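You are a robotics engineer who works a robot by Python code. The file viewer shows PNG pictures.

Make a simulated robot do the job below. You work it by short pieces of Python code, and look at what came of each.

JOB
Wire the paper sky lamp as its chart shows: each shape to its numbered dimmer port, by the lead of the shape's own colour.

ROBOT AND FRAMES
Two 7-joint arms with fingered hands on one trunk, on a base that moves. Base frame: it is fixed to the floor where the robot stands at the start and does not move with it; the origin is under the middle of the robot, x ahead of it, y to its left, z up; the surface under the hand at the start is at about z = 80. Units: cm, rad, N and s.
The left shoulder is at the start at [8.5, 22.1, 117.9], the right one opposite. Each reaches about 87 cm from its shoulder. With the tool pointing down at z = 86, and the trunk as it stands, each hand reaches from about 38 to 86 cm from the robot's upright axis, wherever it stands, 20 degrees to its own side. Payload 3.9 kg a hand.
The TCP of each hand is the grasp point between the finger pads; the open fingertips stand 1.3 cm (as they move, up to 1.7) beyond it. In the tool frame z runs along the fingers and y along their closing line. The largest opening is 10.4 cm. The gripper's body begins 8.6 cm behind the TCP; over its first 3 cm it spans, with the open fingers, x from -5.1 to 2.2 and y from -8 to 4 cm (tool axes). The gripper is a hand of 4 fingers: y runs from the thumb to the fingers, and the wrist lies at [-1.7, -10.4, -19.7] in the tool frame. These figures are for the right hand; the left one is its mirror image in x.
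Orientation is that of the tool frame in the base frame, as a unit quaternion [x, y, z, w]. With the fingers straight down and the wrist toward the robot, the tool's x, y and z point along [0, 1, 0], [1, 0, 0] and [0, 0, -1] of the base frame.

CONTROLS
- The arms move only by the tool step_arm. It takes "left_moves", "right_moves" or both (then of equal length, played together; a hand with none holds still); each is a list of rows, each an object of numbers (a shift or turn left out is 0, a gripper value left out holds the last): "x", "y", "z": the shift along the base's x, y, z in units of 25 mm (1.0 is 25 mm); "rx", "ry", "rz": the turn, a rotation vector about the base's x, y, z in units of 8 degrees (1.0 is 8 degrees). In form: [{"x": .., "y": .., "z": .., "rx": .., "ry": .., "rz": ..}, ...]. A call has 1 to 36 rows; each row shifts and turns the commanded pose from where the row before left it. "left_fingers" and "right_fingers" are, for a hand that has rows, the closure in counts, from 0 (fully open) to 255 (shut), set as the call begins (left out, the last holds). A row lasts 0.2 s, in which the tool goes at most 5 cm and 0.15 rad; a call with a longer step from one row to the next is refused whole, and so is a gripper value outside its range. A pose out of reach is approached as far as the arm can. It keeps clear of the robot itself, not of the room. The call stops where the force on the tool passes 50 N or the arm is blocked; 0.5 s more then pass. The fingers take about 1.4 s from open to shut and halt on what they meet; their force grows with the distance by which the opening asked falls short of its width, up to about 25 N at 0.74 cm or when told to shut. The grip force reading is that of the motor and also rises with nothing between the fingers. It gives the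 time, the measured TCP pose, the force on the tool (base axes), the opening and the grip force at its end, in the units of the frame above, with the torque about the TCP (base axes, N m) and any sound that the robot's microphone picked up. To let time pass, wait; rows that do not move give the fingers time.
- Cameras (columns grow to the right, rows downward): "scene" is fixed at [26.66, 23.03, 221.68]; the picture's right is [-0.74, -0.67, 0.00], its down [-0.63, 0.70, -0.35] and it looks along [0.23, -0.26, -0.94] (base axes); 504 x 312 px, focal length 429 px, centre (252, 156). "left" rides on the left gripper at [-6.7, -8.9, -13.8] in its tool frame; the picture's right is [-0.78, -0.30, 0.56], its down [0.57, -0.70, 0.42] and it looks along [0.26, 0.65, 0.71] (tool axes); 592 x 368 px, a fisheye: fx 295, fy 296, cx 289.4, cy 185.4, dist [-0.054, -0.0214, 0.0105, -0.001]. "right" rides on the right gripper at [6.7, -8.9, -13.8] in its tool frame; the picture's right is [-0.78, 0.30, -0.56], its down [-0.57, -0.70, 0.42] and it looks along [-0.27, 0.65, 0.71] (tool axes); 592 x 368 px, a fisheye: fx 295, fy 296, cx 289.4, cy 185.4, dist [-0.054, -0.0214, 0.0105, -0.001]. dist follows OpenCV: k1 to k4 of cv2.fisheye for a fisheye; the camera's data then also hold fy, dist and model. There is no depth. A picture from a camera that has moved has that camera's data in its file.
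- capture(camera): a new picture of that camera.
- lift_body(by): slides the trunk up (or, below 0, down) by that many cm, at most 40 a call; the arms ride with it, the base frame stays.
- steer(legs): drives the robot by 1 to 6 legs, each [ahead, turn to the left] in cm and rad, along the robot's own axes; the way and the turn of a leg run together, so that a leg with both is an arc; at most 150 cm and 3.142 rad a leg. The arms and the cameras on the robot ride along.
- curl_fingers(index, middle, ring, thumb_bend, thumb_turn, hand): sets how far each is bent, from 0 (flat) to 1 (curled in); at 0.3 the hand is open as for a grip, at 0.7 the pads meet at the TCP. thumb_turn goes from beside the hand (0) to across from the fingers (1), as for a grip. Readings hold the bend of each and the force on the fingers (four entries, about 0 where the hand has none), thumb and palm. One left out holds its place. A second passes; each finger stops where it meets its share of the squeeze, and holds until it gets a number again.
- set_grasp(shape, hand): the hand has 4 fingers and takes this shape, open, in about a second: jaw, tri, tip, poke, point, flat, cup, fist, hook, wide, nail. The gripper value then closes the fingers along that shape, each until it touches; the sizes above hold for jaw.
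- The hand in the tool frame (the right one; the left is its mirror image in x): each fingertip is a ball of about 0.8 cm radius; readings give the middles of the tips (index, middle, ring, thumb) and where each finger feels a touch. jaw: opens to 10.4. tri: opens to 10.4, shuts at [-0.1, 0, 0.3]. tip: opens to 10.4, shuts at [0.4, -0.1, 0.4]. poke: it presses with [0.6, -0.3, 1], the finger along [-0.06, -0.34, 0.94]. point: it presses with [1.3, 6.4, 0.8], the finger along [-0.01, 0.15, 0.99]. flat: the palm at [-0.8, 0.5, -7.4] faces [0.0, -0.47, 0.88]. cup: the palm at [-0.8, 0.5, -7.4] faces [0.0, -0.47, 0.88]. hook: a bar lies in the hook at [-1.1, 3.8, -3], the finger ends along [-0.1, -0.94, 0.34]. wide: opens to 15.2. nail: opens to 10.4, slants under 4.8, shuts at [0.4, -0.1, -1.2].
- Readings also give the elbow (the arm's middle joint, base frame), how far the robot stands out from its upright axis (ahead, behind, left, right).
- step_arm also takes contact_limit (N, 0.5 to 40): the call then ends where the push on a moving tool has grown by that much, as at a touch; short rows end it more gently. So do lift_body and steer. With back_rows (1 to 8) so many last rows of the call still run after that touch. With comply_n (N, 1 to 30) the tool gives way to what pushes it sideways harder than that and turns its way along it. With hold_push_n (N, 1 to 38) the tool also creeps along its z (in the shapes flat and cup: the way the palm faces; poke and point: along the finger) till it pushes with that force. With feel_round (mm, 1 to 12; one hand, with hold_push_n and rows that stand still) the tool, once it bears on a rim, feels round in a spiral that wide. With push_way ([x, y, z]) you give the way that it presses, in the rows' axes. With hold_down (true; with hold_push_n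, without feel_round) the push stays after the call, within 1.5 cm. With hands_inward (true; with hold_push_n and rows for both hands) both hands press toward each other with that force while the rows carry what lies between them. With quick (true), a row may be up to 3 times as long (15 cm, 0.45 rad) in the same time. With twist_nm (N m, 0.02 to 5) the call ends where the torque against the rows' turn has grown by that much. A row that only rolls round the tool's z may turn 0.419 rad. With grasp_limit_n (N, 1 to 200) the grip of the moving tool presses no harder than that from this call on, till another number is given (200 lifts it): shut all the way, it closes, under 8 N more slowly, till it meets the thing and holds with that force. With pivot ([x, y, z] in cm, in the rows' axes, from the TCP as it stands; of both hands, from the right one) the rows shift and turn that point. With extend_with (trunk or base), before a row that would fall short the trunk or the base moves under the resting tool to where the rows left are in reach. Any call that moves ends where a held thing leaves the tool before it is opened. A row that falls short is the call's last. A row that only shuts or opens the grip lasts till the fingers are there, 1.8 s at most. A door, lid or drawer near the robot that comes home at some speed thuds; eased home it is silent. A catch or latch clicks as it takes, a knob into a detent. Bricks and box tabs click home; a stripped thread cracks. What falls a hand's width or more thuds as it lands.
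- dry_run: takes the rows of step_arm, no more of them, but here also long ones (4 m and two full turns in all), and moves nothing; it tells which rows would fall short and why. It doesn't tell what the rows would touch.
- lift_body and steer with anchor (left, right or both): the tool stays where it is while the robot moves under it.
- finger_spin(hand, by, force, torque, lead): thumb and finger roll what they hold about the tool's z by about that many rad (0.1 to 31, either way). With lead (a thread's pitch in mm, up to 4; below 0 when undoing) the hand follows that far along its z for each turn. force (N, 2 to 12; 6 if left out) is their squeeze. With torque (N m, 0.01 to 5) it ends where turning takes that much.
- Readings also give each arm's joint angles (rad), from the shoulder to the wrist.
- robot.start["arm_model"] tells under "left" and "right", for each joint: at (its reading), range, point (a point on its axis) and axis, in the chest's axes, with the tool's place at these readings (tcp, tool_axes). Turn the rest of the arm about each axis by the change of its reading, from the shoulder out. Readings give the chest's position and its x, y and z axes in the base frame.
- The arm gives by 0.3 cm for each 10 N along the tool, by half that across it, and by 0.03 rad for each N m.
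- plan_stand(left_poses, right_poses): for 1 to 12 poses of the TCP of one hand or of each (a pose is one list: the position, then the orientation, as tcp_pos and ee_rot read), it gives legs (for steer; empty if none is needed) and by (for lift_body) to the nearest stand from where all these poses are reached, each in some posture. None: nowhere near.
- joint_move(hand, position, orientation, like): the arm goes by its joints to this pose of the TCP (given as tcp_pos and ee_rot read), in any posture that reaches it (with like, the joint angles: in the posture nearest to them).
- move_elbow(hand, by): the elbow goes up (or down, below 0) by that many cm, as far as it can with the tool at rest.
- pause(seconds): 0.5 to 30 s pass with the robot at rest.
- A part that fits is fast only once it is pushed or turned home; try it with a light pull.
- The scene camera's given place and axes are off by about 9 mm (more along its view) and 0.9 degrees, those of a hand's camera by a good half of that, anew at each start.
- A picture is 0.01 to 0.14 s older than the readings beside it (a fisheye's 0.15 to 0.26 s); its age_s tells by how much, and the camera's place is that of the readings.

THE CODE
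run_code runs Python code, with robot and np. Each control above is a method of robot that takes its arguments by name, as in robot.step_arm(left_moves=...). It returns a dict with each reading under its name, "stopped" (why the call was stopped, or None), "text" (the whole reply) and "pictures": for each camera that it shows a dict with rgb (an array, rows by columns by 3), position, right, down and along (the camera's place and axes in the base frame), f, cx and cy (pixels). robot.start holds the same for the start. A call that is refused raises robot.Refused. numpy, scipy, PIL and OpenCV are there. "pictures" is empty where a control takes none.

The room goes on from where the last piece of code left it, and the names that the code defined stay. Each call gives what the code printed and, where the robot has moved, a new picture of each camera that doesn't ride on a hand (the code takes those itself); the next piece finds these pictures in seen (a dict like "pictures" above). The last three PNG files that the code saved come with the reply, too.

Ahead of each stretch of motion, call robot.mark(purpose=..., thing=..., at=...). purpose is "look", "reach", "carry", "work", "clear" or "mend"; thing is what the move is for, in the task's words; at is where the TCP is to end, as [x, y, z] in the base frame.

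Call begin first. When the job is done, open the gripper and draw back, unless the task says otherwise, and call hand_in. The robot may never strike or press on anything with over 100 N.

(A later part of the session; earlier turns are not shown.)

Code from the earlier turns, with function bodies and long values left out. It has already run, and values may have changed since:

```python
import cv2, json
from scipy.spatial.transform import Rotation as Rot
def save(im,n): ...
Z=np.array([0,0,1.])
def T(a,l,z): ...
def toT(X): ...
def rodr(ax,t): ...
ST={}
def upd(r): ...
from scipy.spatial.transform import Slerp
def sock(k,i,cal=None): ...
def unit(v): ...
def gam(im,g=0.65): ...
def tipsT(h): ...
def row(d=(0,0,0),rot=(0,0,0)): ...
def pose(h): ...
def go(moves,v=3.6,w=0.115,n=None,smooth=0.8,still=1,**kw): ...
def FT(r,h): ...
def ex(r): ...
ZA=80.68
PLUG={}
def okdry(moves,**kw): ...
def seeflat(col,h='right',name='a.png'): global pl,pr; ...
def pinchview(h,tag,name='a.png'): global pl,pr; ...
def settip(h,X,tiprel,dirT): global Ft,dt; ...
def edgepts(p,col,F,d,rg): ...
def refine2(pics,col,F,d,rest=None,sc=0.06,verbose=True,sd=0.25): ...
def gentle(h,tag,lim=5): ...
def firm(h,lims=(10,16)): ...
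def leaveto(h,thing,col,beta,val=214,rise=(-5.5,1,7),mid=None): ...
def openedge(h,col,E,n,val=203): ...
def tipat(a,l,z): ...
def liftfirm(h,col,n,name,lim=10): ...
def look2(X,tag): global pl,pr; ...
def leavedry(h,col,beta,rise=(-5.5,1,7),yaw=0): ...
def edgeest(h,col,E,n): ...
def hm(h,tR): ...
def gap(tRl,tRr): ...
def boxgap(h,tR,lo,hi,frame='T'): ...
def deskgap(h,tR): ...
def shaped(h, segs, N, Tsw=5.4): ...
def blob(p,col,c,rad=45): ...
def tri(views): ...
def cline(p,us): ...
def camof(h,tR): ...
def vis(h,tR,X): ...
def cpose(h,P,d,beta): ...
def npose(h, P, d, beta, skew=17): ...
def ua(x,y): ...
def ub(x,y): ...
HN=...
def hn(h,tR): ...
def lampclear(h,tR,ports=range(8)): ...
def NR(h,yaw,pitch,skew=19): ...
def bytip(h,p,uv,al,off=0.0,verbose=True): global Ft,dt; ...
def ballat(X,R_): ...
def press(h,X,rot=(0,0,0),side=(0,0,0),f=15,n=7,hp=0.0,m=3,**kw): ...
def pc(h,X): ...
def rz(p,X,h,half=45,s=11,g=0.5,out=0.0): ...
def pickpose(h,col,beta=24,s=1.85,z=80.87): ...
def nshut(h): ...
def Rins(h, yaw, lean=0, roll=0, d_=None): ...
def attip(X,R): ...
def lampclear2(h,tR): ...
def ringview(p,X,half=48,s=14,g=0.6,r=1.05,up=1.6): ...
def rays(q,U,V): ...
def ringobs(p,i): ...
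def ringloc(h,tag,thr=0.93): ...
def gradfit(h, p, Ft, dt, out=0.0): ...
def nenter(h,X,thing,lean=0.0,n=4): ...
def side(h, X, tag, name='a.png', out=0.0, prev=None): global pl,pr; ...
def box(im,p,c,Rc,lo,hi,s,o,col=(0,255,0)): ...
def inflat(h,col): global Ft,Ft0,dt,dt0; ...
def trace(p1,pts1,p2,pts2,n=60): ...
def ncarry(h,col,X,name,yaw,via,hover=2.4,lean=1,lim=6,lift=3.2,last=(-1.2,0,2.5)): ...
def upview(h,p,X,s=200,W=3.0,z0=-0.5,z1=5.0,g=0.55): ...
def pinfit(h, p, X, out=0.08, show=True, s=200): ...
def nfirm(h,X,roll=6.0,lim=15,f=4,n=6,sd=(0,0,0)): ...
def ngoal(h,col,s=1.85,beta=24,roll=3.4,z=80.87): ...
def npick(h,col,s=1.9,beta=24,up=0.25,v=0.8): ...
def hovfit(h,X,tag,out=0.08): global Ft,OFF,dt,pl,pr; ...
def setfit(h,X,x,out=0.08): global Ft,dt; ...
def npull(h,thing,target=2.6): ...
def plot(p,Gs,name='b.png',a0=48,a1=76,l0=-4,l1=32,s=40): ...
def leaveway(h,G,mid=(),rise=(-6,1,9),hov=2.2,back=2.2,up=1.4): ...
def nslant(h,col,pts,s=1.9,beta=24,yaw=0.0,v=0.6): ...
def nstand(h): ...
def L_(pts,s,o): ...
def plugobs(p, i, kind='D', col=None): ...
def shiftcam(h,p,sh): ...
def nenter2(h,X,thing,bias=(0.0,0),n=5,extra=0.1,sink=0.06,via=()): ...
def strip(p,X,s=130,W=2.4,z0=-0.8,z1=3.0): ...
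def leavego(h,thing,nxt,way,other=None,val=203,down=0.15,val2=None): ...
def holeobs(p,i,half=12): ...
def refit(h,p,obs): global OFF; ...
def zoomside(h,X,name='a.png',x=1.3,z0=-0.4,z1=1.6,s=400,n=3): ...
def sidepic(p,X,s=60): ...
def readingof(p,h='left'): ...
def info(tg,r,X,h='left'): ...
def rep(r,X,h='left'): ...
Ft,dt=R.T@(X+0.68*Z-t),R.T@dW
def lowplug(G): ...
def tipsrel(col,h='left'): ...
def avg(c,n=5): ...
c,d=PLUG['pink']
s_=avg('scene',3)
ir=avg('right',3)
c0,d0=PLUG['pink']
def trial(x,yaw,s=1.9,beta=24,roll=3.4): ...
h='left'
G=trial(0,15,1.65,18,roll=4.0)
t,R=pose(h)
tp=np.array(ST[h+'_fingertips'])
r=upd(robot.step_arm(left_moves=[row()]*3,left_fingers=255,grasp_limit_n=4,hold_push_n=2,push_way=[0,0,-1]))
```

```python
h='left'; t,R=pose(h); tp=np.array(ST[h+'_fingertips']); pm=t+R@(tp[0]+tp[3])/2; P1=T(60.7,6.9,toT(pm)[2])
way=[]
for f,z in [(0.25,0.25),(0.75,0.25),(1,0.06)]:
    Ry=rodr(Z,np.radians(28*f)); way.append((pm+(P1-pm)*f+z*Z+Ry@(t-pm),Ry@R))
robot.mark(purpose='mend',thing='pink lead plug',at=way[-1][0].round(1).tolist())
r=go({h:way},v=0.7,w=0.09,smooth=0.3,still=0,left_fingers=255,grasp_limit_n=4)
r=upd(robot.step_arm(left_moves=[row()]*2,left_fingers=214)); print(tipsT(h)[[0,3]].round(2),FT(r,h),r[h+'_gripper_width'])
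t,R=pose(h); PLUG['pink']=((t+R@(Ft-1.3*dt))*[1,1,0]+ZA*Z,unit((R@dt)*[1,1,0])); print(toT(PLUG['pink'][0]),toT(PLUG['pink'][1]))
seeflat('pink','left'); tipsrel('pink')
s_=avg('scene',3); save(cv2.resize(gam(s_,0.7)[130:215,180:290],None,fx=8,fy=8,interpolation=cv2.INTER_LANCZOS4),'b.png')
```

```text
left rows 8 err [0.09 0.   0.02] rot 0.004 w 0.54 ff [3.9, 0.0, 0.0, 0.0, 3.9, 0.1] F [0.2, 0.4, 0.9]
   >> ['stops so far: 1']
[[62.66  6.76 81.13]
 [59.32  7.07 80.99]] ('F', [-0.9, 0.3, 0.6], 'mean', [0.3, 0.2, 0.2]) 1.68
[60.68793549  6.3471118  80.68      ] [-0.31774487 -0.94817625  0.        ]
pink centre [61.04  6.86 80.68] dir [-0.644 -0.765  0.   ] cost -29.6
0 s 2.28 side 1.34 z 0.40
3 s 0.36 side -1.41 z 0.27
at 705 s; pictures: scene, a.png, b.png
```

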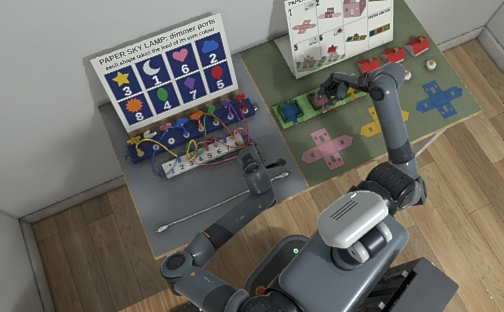

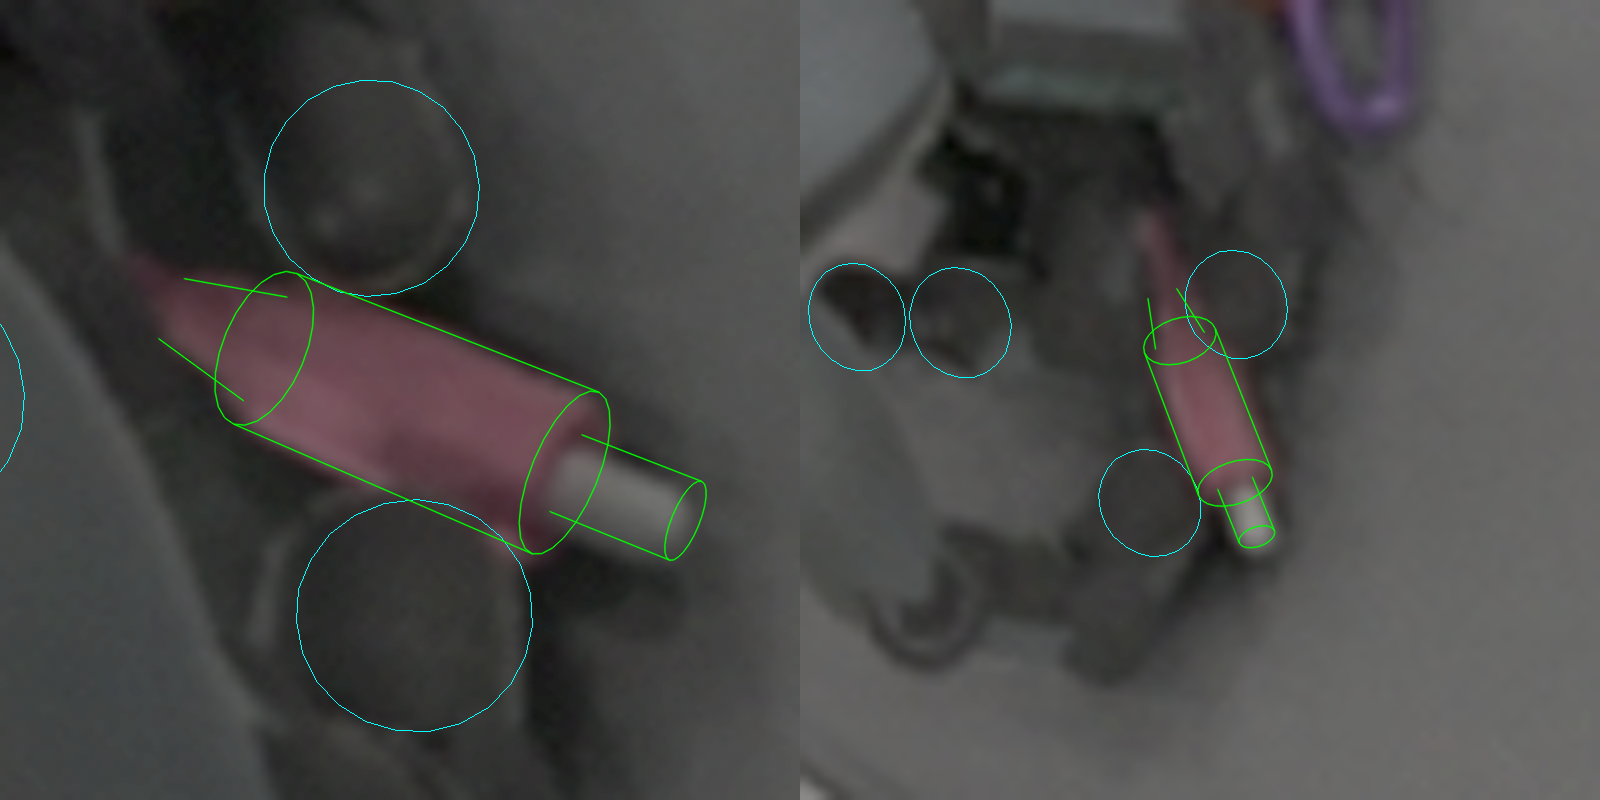

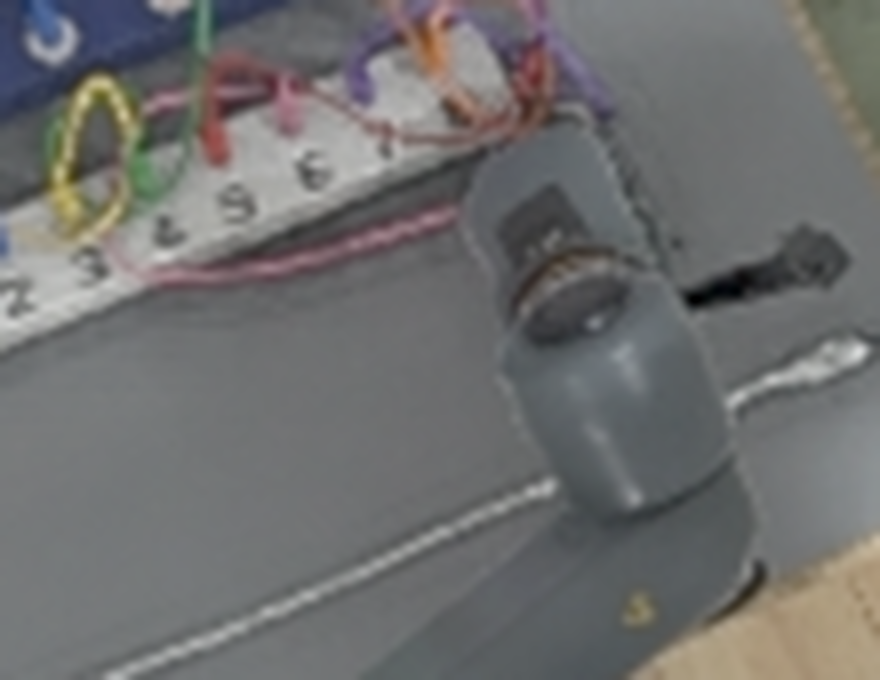

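```python
h='left'; c0,d0=PLUG['pink']; G=trial(0,-2,2.0,22,roll=4.5); t,R=pose(h); S_=Slerp([0,1],Rot.from_matrix([R,G[1]]))
tp=np.array(ST[h+'_fingertips']); m_=(tp[0]+tp[3])/2; p0=t+R@m_; p1=G[0]+G[1]@m_+0.45*Z
way=[(p0+(p1-p0)*[g,g,1]-S_(f).as_matrix()@m_,S_(f).as_matrix()) for f,g in [(0.35,0.2),(0.7,0.6),(1,1)]]
if okdry({h:way}):
    robot.mark(purpose='reach',thing='pink lead plug',at=way[-1][0].round(1).tolist())
    r=go({h:way},v=0.7,w=0.1,smooth=0.3,still=1)
    seeflat('pink','left'); tipsrel('pink')
```

```text
0 -2 2.0 22 [(10, 0.3, [66.0, 10.0, 81.4]), (6, 0.9, [65.6, 8.0, 81.9]), (11, 1.4, [67.9, 11.1, 85.2])] (1.2, 8, 11)
left rows 9 err [ 0.07  0.03 -0.05] rot 0.011 w 1.68 ff [0.1, 0.0, 0.0, 0.1, 0.0, 0.0] F [-0.6, -0.1, -0.4]
   >> ['stops so far: 1']
pink centre [61.46  7.42 80.68] dir [-0.847 -0.532  0.   ] cost -28.5
0 s 1.93 side 1.71 z 0.45
3 s 0.87 side -1.46 z 0.80
at 707 s; pictures: scene, a.png
```

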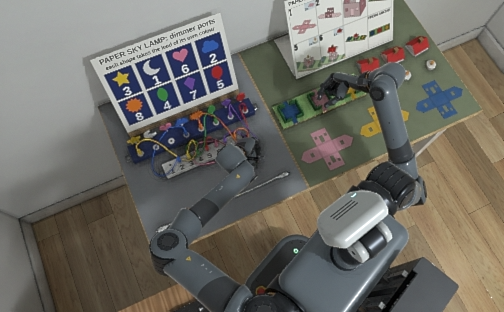

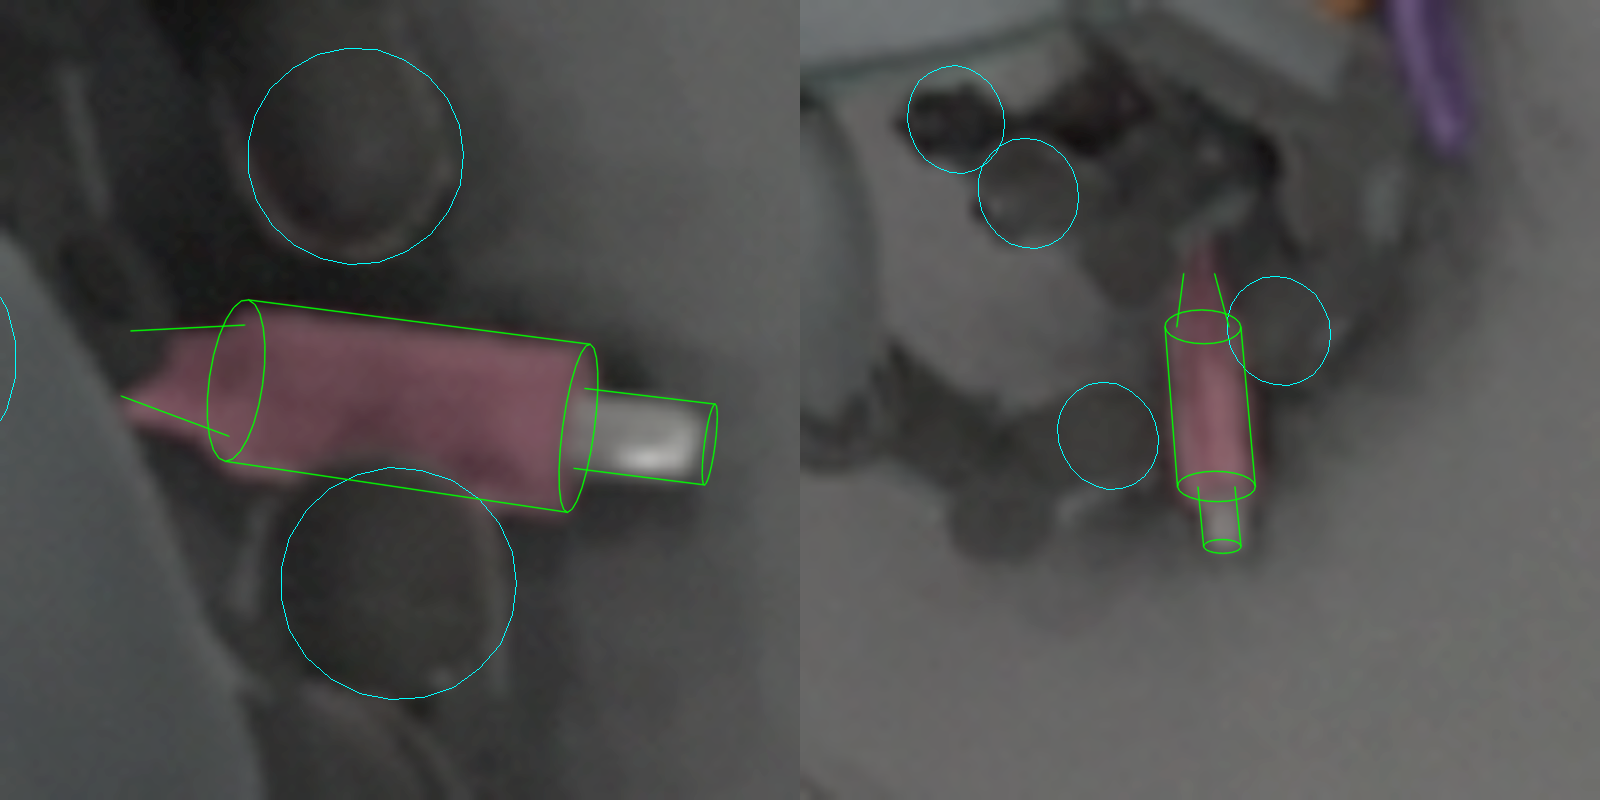

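```python
h='left'; t,R=pose(h); tp=np.array(ST[h+'_fingertips']); pm=t+R@(tp[0]+tp[3])/2; e=R@(tp[0]-tp[3]); print(tp,toT(e))
ax=unit(np.cross(e,Z)); ang=np.degrees(np.arcsin(-e[2]/np.linalg.norm(e)))*0.8; print(ang)
robot.mark(purpose='mend',thing='pink lead plug',at=(t-0.35*Z).round(1).tolist())
r=upd(robot.step_arm(left_moves=[row(-0.15*Z,ax*ang/2)]*2,pivot=(pm-t).round(2).tolist())); print(tipsT(h)[[0,3]].round(2),FT(r,h))
r=upd(robot.step_arm(left_moves=[row()]*2,left_fingers=255,grasp_limit_n=4,hold_push_n=1.5,push_way=[0,0,-1])); print('shut',tipsT(h)[[0,3]].round(2),FT(r,h),r[h+'_finger forces'],r[h+'_gripper_width'],ex(r))
pinchview(h,'pink_s2'); inflat(h,'pink')
```

```text
[[-0.85  1.53 -1.27]
 [ 1.08 -0.3  -4.62]
 [ 2.97 -0.67 -5.38]
 [-0.06 -1.73 -1.31]] [ 2.58002347 -2.11642094 -0.34284296]
4.692743996985243
[[63.03  6.54 81.07]
 [60.44  8.67 81.17]] ('F', [0.0, 0.4, 0.5], 'mean', None)
shut [[62.3   6.72 81.18]
 [60.69  8.43 81.13]] ('F', [0.8, 0.9, 1.4], 'mean', [0.5, 0.1, 1.6]) [2.9, 0.1, 0.1, 0.0, 3.3, 0.0] 0.63 ['stops so far: 1']
pink centre [61.59  7.43 80.68] dir [-0.731 -0.683  0.   ] cost -13.3
[-1.41 -0.58 -0.42] [-0.862 -0.348  0.369]
pinch behind front 1.26, axis offset along closing 0.08, outward 0.39, angle to closing -0.2, alpha 68.3
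at 709 s; pictures: scene, a.png
```

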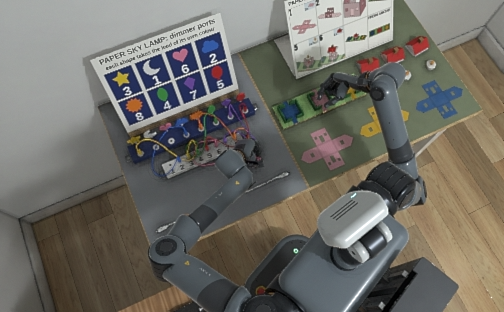

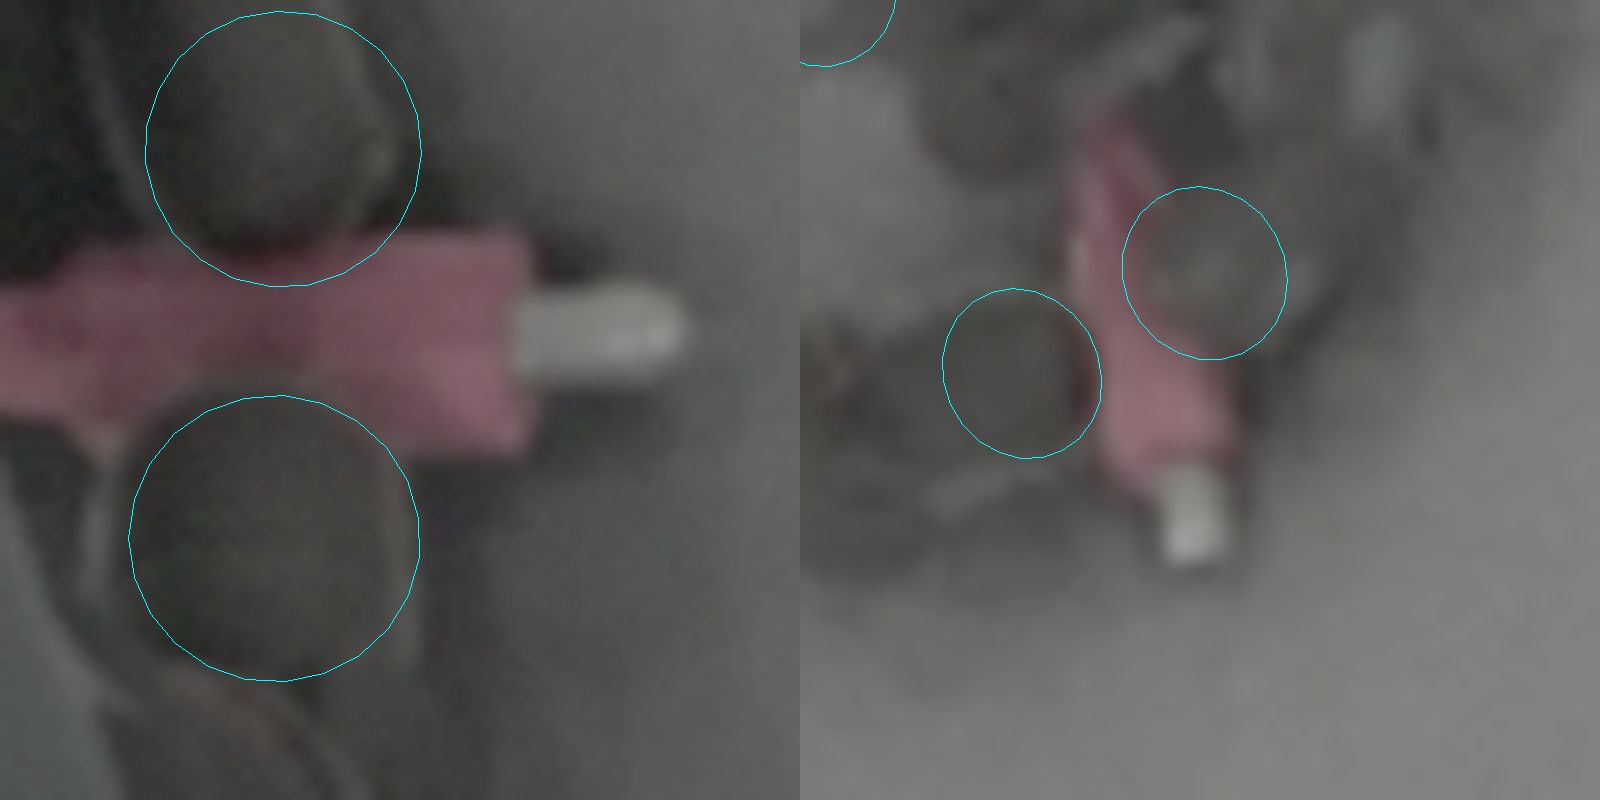

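```python
h='left'; t,R=pose(h); tp=np.array(ST[h+'_fingertips']); pm=t+R@(tp[0]+tp[3])/2; P1=T(57.9,8.6,toT(pm)[2])
way=[]
for f,z in [(0.15,0.35),(0.8,0.35),(1,0.08)]:
    Ry=rodr(Z,np.radians(-11*f)); way.append((pm+(P1-pm)*f+z*Z+Ry@(t-pm),Ry@R))
if okdry({h:way}):
    robot.mark(purpose='mend',thing='pink lead plug',at=way[-1][0].round(1).tolist())
    r=go({h:way},v=0.7,w=0.09,smooth=0.3,still=1,left_fingers=255,grasp_limit_n=4)
    t,R=pose(h); PLUG['pink']=((t+R@(Ft-1.3*dt))*[1,1,0]+ZA*Z,unit((R@dt)*[1,1,0])); print(toT(PLUG['pink'][0]),toT(PLUG['pink'][1]))
    r=upd(robot.step_arm(left_moves=[row(),row(),row(0.3*Z),row(0.3*Z),row()],left_fingers=208)); print(tipsT(h)[[0,3]].round(2),FT(r,h),r[h+'_gripper_width'])
    seeflat('pink','left'); tipsrel('pink')
    s_=avg('scene',3); save(cv2.resize(gam(s_,0.7)[130:215,180:290],None,fx=8,fy=8,interpolation=cv2.INTER_LANCZOS4),'b.png')
```

```text
left rows 9 err [ 0.02  0.04 -0.02] rot 0.005 w 0.6 ff [3.1, 0.0, 0.0, 0.0, 2.4, 0.0] F [-0.4, 0.4, 1.8]
   >> ['stops so far: 1']
[58.00289066  8.58868739 80.68      ] [-0.84607049 -0.53307104  0.        ]
[[59.24  7.18 81.44]
 [57.05  9.97 81.58]] ('F', [0.2, -0.0, -0.3], 'mean', None) 1.92
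pink centre [58.08  8.68 80.68] dir [-0.881 -0.473  0.   ] cost -28.8
0 s 1.51 side 1.97 z 0.77
3 s 0.89 side -1.52 z 0.91
at 713 s; pictures: scene, a.png, b.png
```

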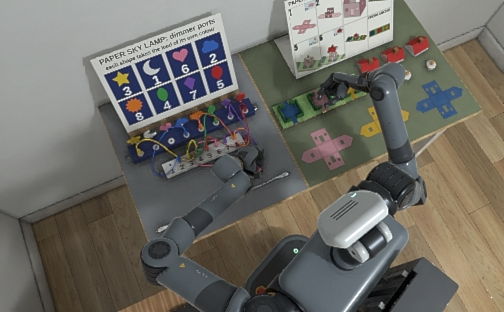

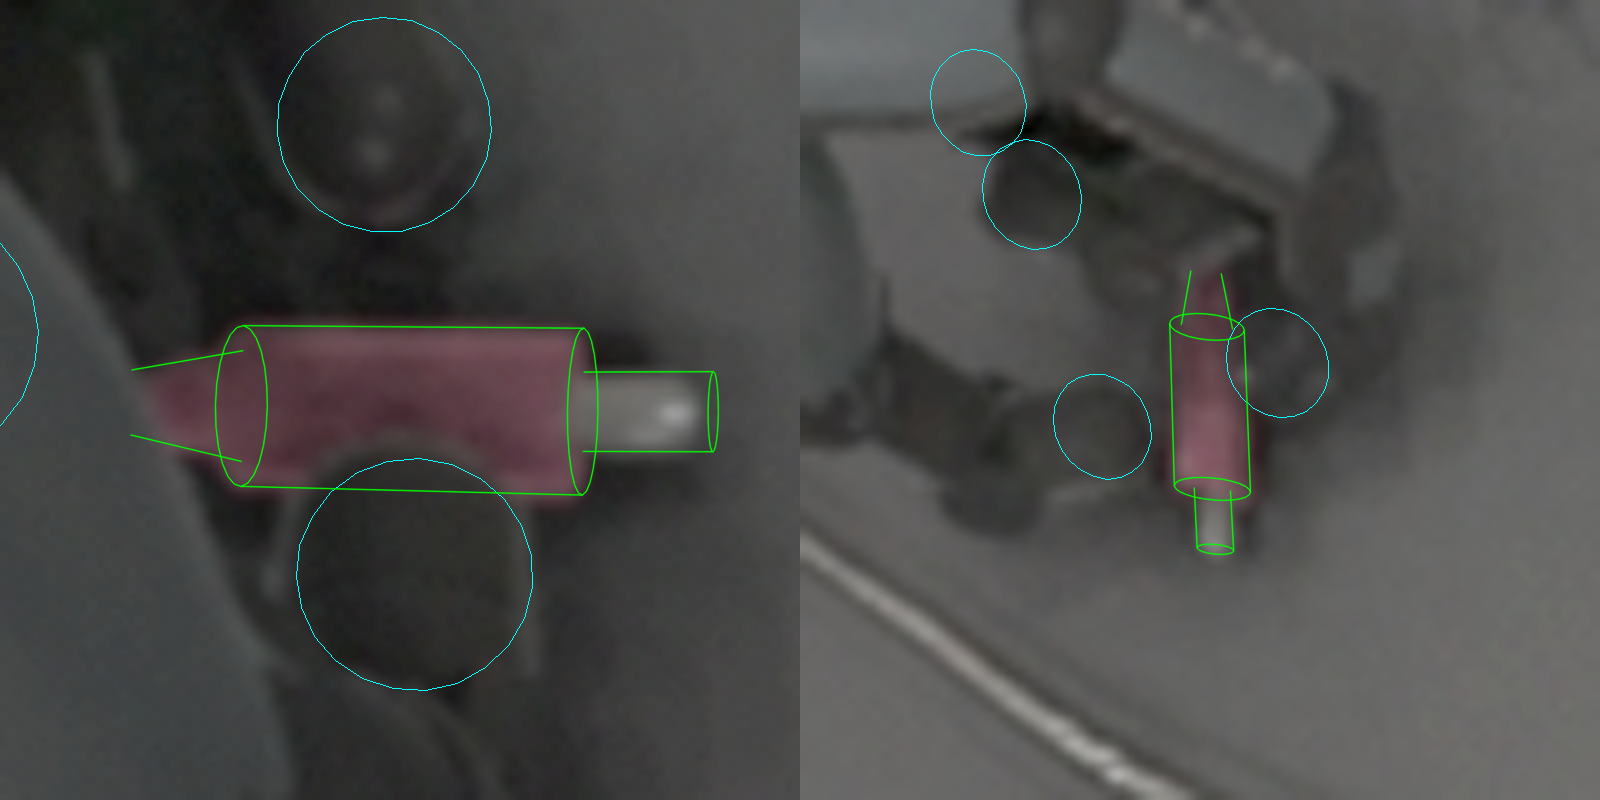

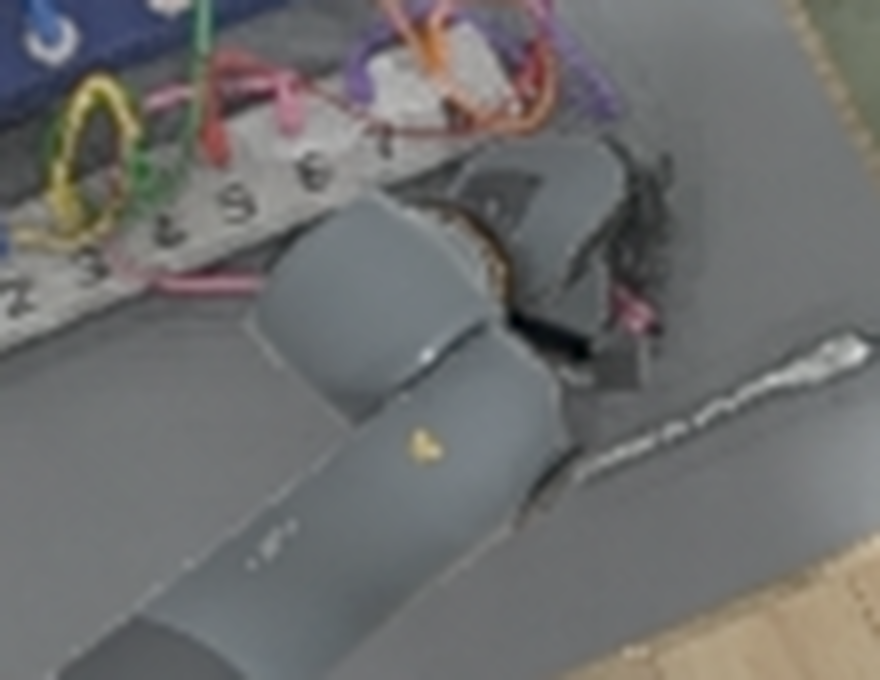

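```python
h='left'; c0,d0=PLUG['pink']; G=trial(0,0,1.97,23.5,roll=3.4); tp=np.array(ST[h+'_fingertips']); print('tips at goal',toT(G[0]+tp[[0,3]]@G[1].T).round(2))
way=[(G[0]+0.85*Z,G[1]),(G[0]+0.2*Z,G[1])]
if okdry({h:way}):
    robot.mark(purpose='reach',thing='pink lead plug',at=G[0].round(1).tolist())
    r=go({h:way},v=0.45,w=0.08,smooth=0.2,still=0)
    r=nstand(h); seeflat('pink','left'); tipsrel('pink')
```

```text
0 0 1.97 23.5 [(11, 1.9, [65.7, 10.9, 85.2]), (10, 2.5, [63.8, 10.0, 81.5]), (7, 3.1, [64.3, 8.8, 85.7])] (3.4, 8, 11)
tips at goal [[59.68  7.35 80.84]
 [57.93 10.43 80.81]]
left rows 6 err [-0.02  0.1   0.07] rot 0.006 w 1.92 ff [0.0, 0.0, 0.1, 0.0, 0.0, 0.1] F [-0.5, 0.2, 0.1]
   >> ['stops so far: 1']
stand [[59.71  7.44 80.96]
 [57.85 10.47 81.11]] ('F', [0.1, 0.4, 3.0], 'mean', [0.2, 0.4, 1.3]) [0.1, 0.0, 0.1, 0.0, 3.3, 0.1] [None, None, None, [0.36, -1.11, -0.58]]
pink centre [58.07  8.75 80.68] dir [-0.899 -0.439  0.   ] cost -34.1
0 s 2.17 side 1.94 z 0.19
3 s 1.83 side -1.60 z 0.34
at 715 s; pictures: scene, a.png
```

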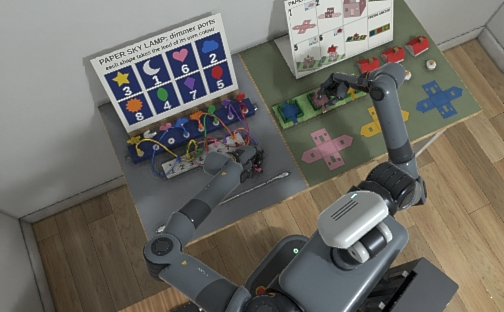

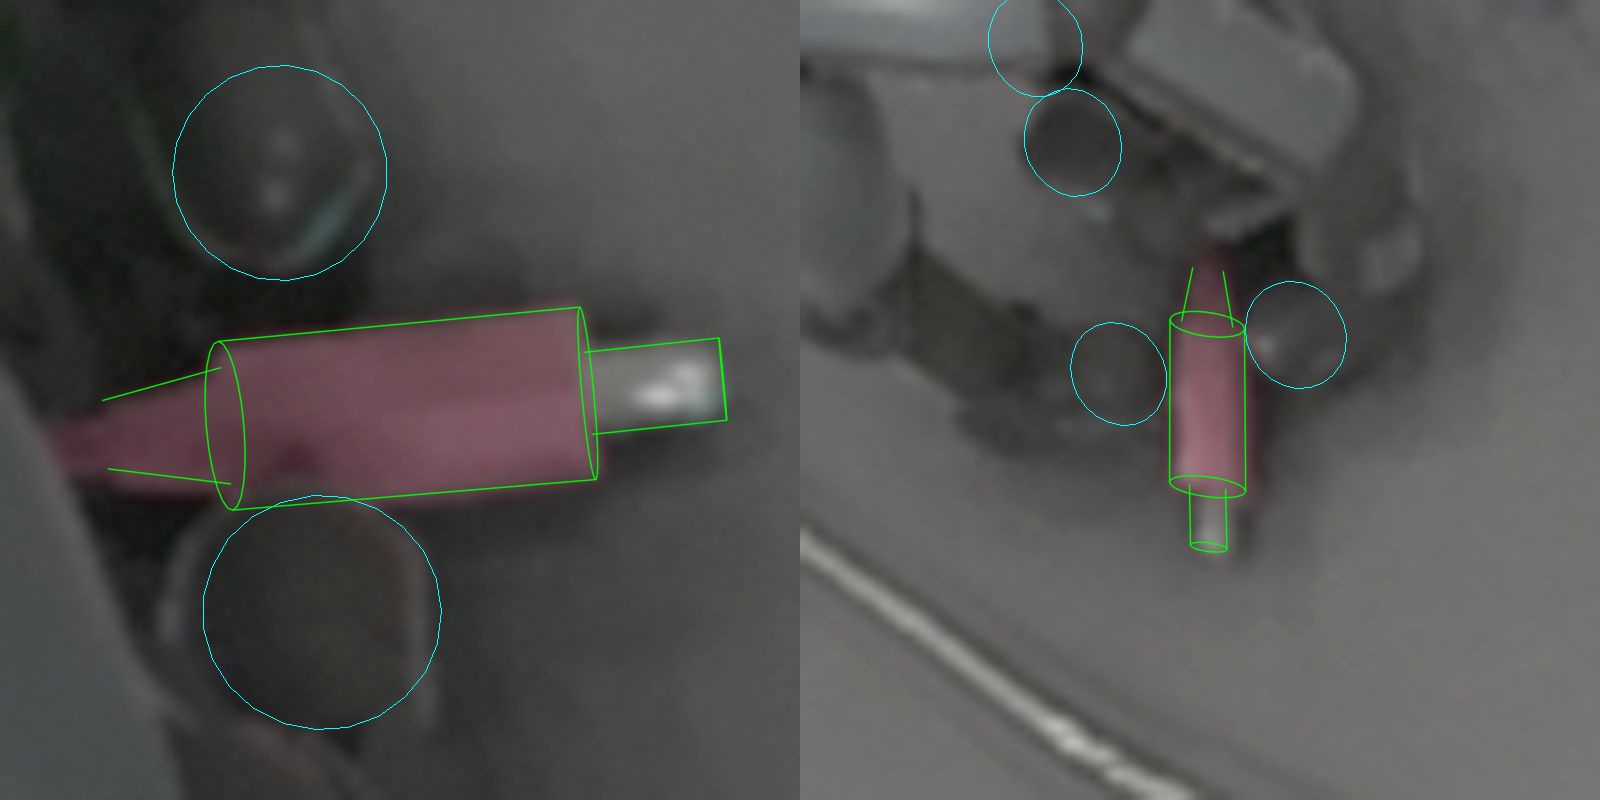

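```python
h='left'; robot.mark(purpose='reach',thing='pink lead plug',at=pose(h)[0].round(1).tolist())
r=nshut(h); pinchview(h,'pink_s3'); inflat(h,'pink'); X=sock('L',2)
for yaw in (-14,-9,-4):
  for lean in (2,5):
    Rr=Rins(h,yaw,lean); G=attip(X-1.0*Z,Rr); q=camof(h,G); cp=toT(q['position']); XT=toT(X); f=(71.08-cp[0])/(XT[0]-cp[0])
    print(yaw,lean,lampclear2(h,G),'view l %.1f z %.1f'%(cp[1]+f*(XT[1]-cp[1]),cp[2]+f*(XT[2]-cp[2])),'zt %.0f'%np.degrees(np.arcsin(-Rr[2,2])))
s_=avg('scene',4); save(cv2.resize(gam(s_,0.7)[115:200,115:225],None,fx=10,fy=10,interpolation=cv2.INTER_LANCZOS4),'b.png')
ir=avg('right',4); save(cv2.resize(gam(ir,0.65)[110:210,50:170],None,fx=9,fy=9,interpolation=cv2.INTER_LANCZOS4),'c.png')
```

```text
shut [[59.17  8.09 81.04]
 [58.16 10.15 81.1 ]] ('F', [0.1, 1.0, 2.2], 'mean', [-0.4, 0.4, 2.3]) [4.5, 0.0, 0.1, 0.1, 7.0, 0.1] [[-0.8, 0.78, -1.19], [1.05, -0.32, -5.41], [3.01, -0.54, -6.23], [-0.13, -1.4, -1.4]] [[-0.63, 0.36, -1.15], None, None, [-0.08, -0.86, -0.94]] ['stops so far: 1']
pink centre [58.13  8.71 80.68] dir [-0.883 -0.47   0.   ] cost -16.0
[-2.07 -0.75 -0.24] [-0.876 -0.272  0.399]
pinch behind front 1.95, axis offset along closing 0.08, outward 0.30, angle to closing 1.9, alpha 66.6
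-14 2 ('plugs', (0.8, 1, 16), 'shapes', (1.7, 12), 'cam', [65.8, 41.6, 82.8], 'lampplugs', (1.7, 3, 1), 'box', 2.1) view l 37.4 z 83.0 zt 26
-14 5 ('plugs', (1.3, 1, 16), 'shapes', (1.6, 12), 'cam', [65.9, 41.6, 83.6], 'lampplugs', (1.5, 3, 1), 'box', 2.2) view l 37.4 z 83.4 zt 29
-9 2 ('plugs', (0.5, 1, 15), 'shapes', (1.9, 12), 'cam', [65.0, 40.5, 82.8], 'lampplugs', (1.5, 3, 1), 'box', 1.6) view l 36.4 z 83.0 zt 26
-9 5 ('plugs', (0.9, 1, 15), 'shapes', (1.7, 12), 'cam', [65.0, 40.4, 83.6], 'lampplugs', (1.4, 3, 1), 'box', 1.7) view l 36.4 z 83.4 zt 29
-4 2 ('plugs', (0.1, 1, 15), 'shapes', (2.0, 12), 'cam', [64.3, 39.2, 82.8], 'lampplugs', (1.3, 3, 1), 'box', 1.5) view l 35.5 z 83.0 zt 26
-4 5 ('plugs', (0.5, 1, 15), 'shapes', (1.8, 12), 'cam', [64.3, 39.2, 83.6], 'lampplugs', (1.1, 3, 2), 'box', 1.7) view l 35.5 z 83.4 zt 29
at 717 s; pictures: scene, a.png, b.png, c.png
```

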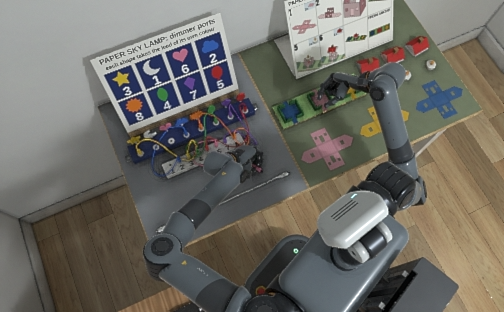

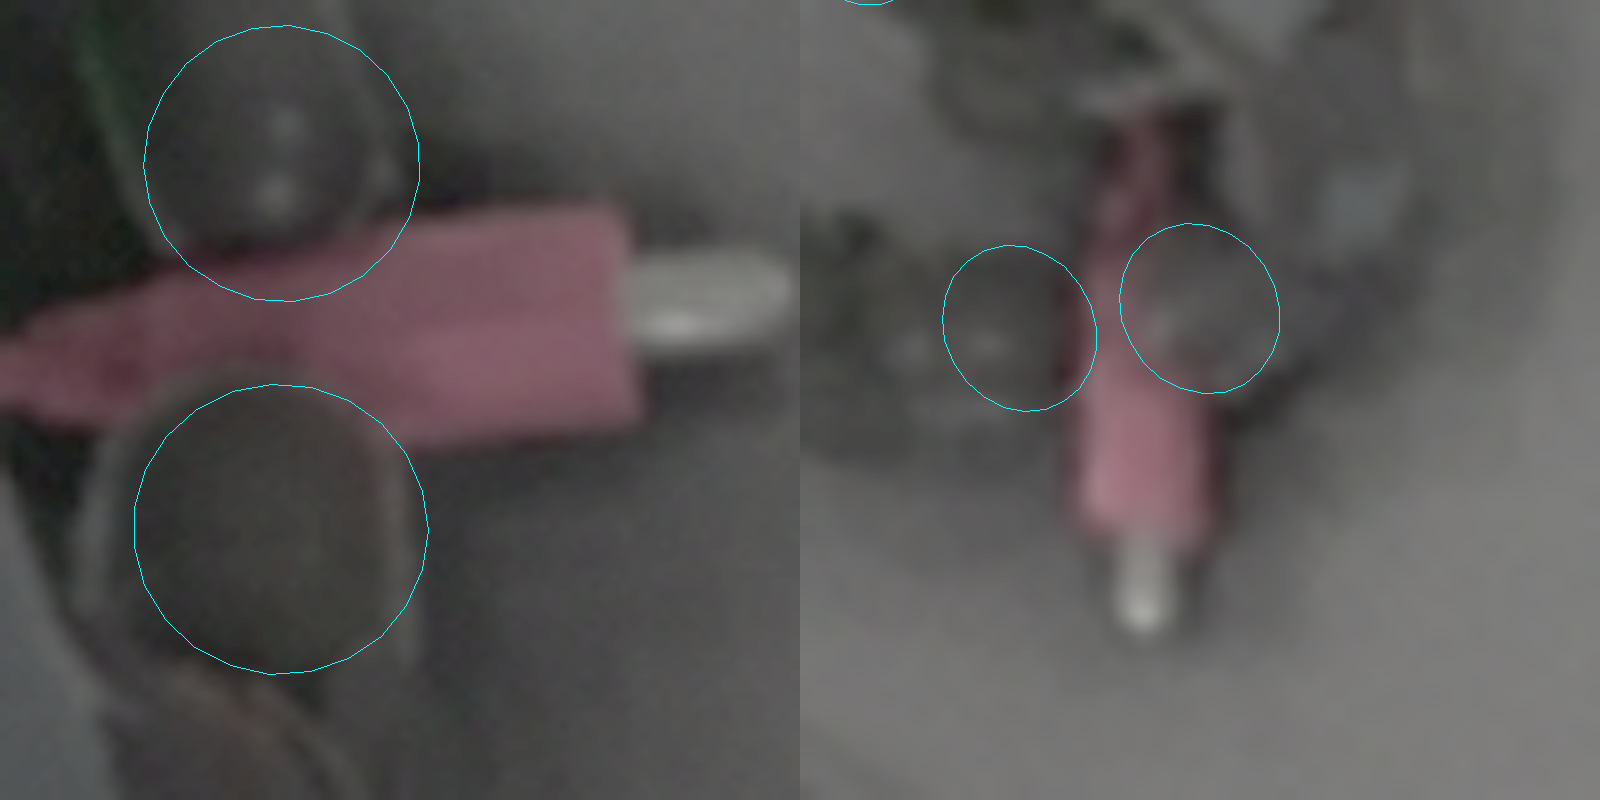

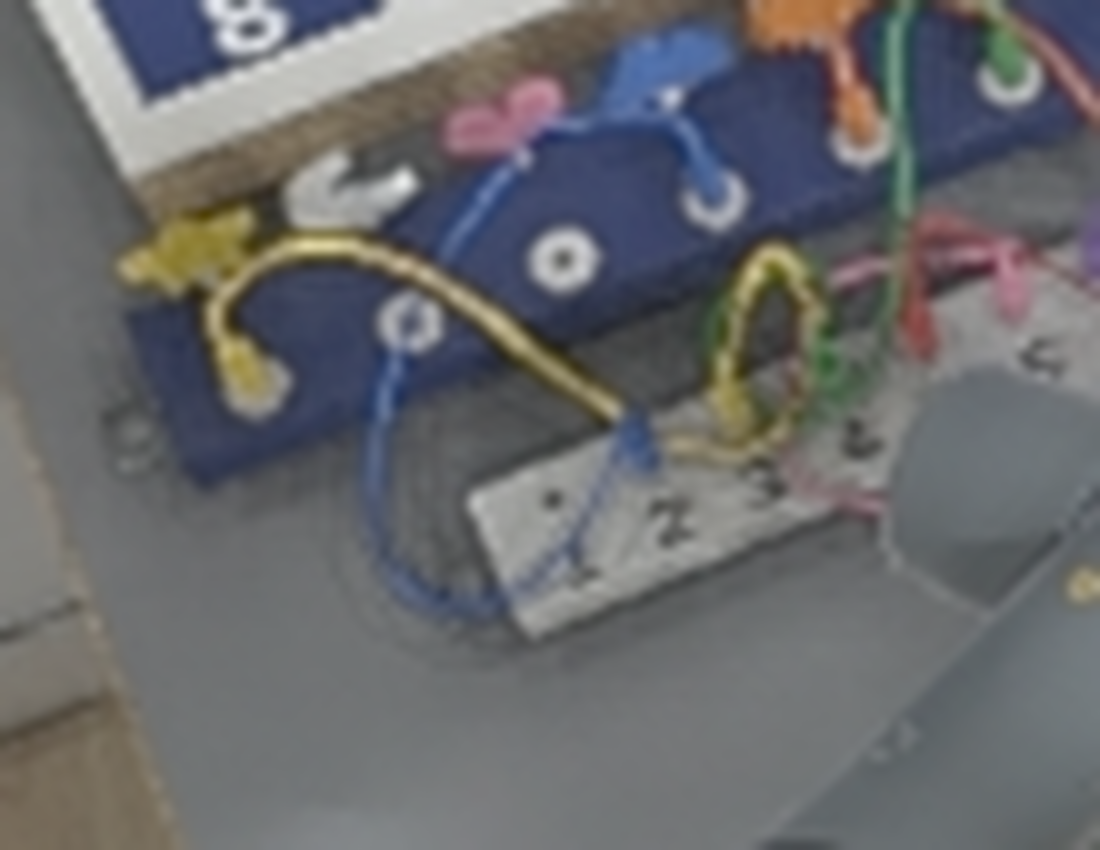

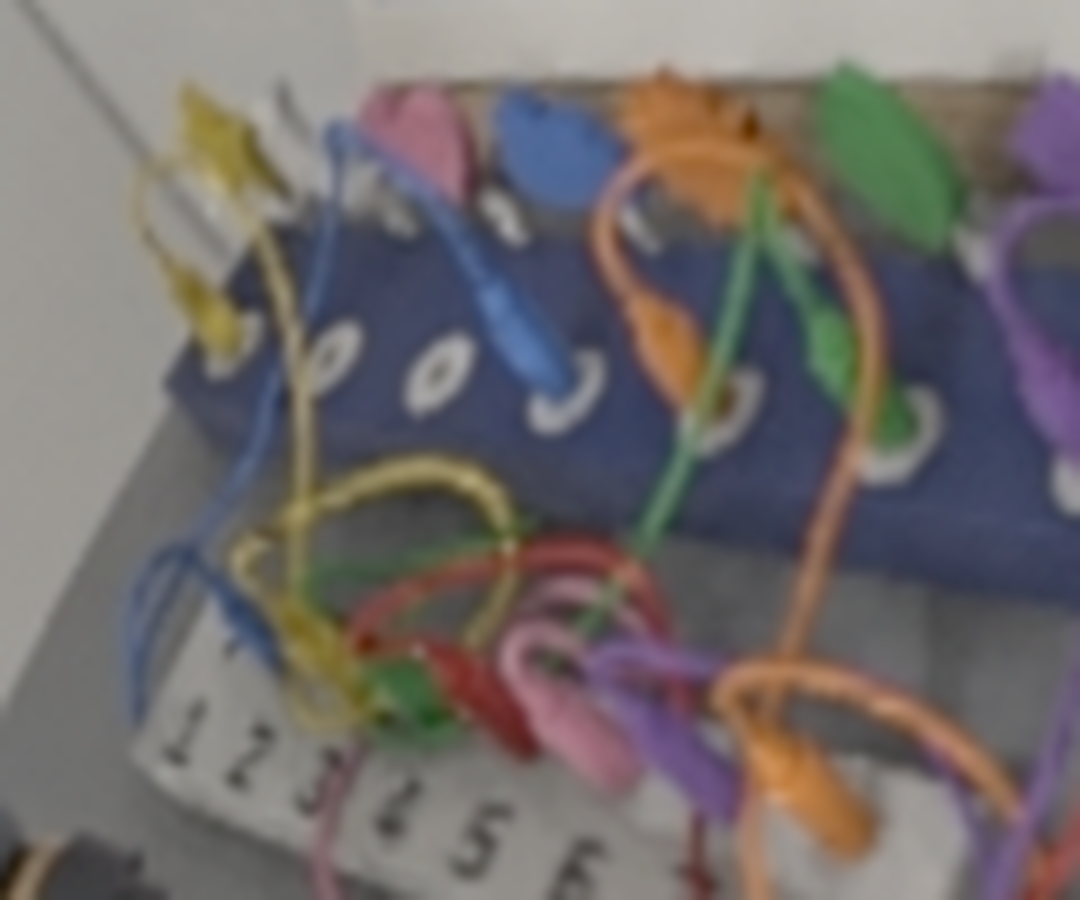

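```python
h='left'; X=sock('L',2)
r=ncarry(h,'pink',X,'heart',-12,via=[(T(60,15,92),0.4),(T(67,27,95),0.88)],lean=3.5,lim=7,last=(-2.2,0,2.4))
if r is not None:
    hovfit(h,X,'pink_h2')
    ir=avg('right',4); save(cv2.resize(gam(ir,0.65)[95:175,50:130],None,fx=12,fy=12,interpolation=cv2.INTER_LANCZOS4),'c.png')
```

```text
[58.8  8.9 84.3] low 84.8 cam [52.2 14.1 99.9]
[60. 15. 92.] low 92.2 cam [ 47.   20.9 102.5]
[67. 27. 95.] low 93.7 cam [51.6 35.8 95.7]
[78.  31.4 90.8] low 87.0 cam [63.3 41.2 89. ]
[80.2 31.4 88.4] low 84.6 cam [65.5 41.2 86.6]
20
('F', [0.3, 0.6, -1.4], 'mean', [0.1, 0.2, -0.3]) [4.1, 0.0, 0.1, 0.1, 3.6, 0.1] [[-0.8, 0.75, -1.14], [1.13, -0.32, -5.31], [3.04, -0.58, -6.05], [0.02, -1.36, -1.32]] [[-0.4, 0.19, -0.83], None, None, [-0.16, -0.77, -0.79]] ['stops so far: 1']
ring 1 [ 1.44 -3.12] 0.704
ring 2 [ 1.5  -0.56] 0.605
ring 3 [ 1.81 -3.38] 0.573
ring 4 [ 3.5  -5.12] 0.388
ring 5 [0.56 2.56] 0.061
ring 6 [2.69 5.5 ] 0.281
ring 7 [ 3.44 -5.5 ] 0.402
true - reading [-0.08 -0.   -0.08]
pinfit [-0.07  -0.112 -0.037]
tip [0.09 0.19 2.36] dir [-0.037  0.047 -0.998]
pinch behind front 1.92, axis offset along closing 0.04, outward 0.31, angle to closing 3.5, alpha 65.9
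at 723 s; pictures: scene, a.png, b.png, c.png
```

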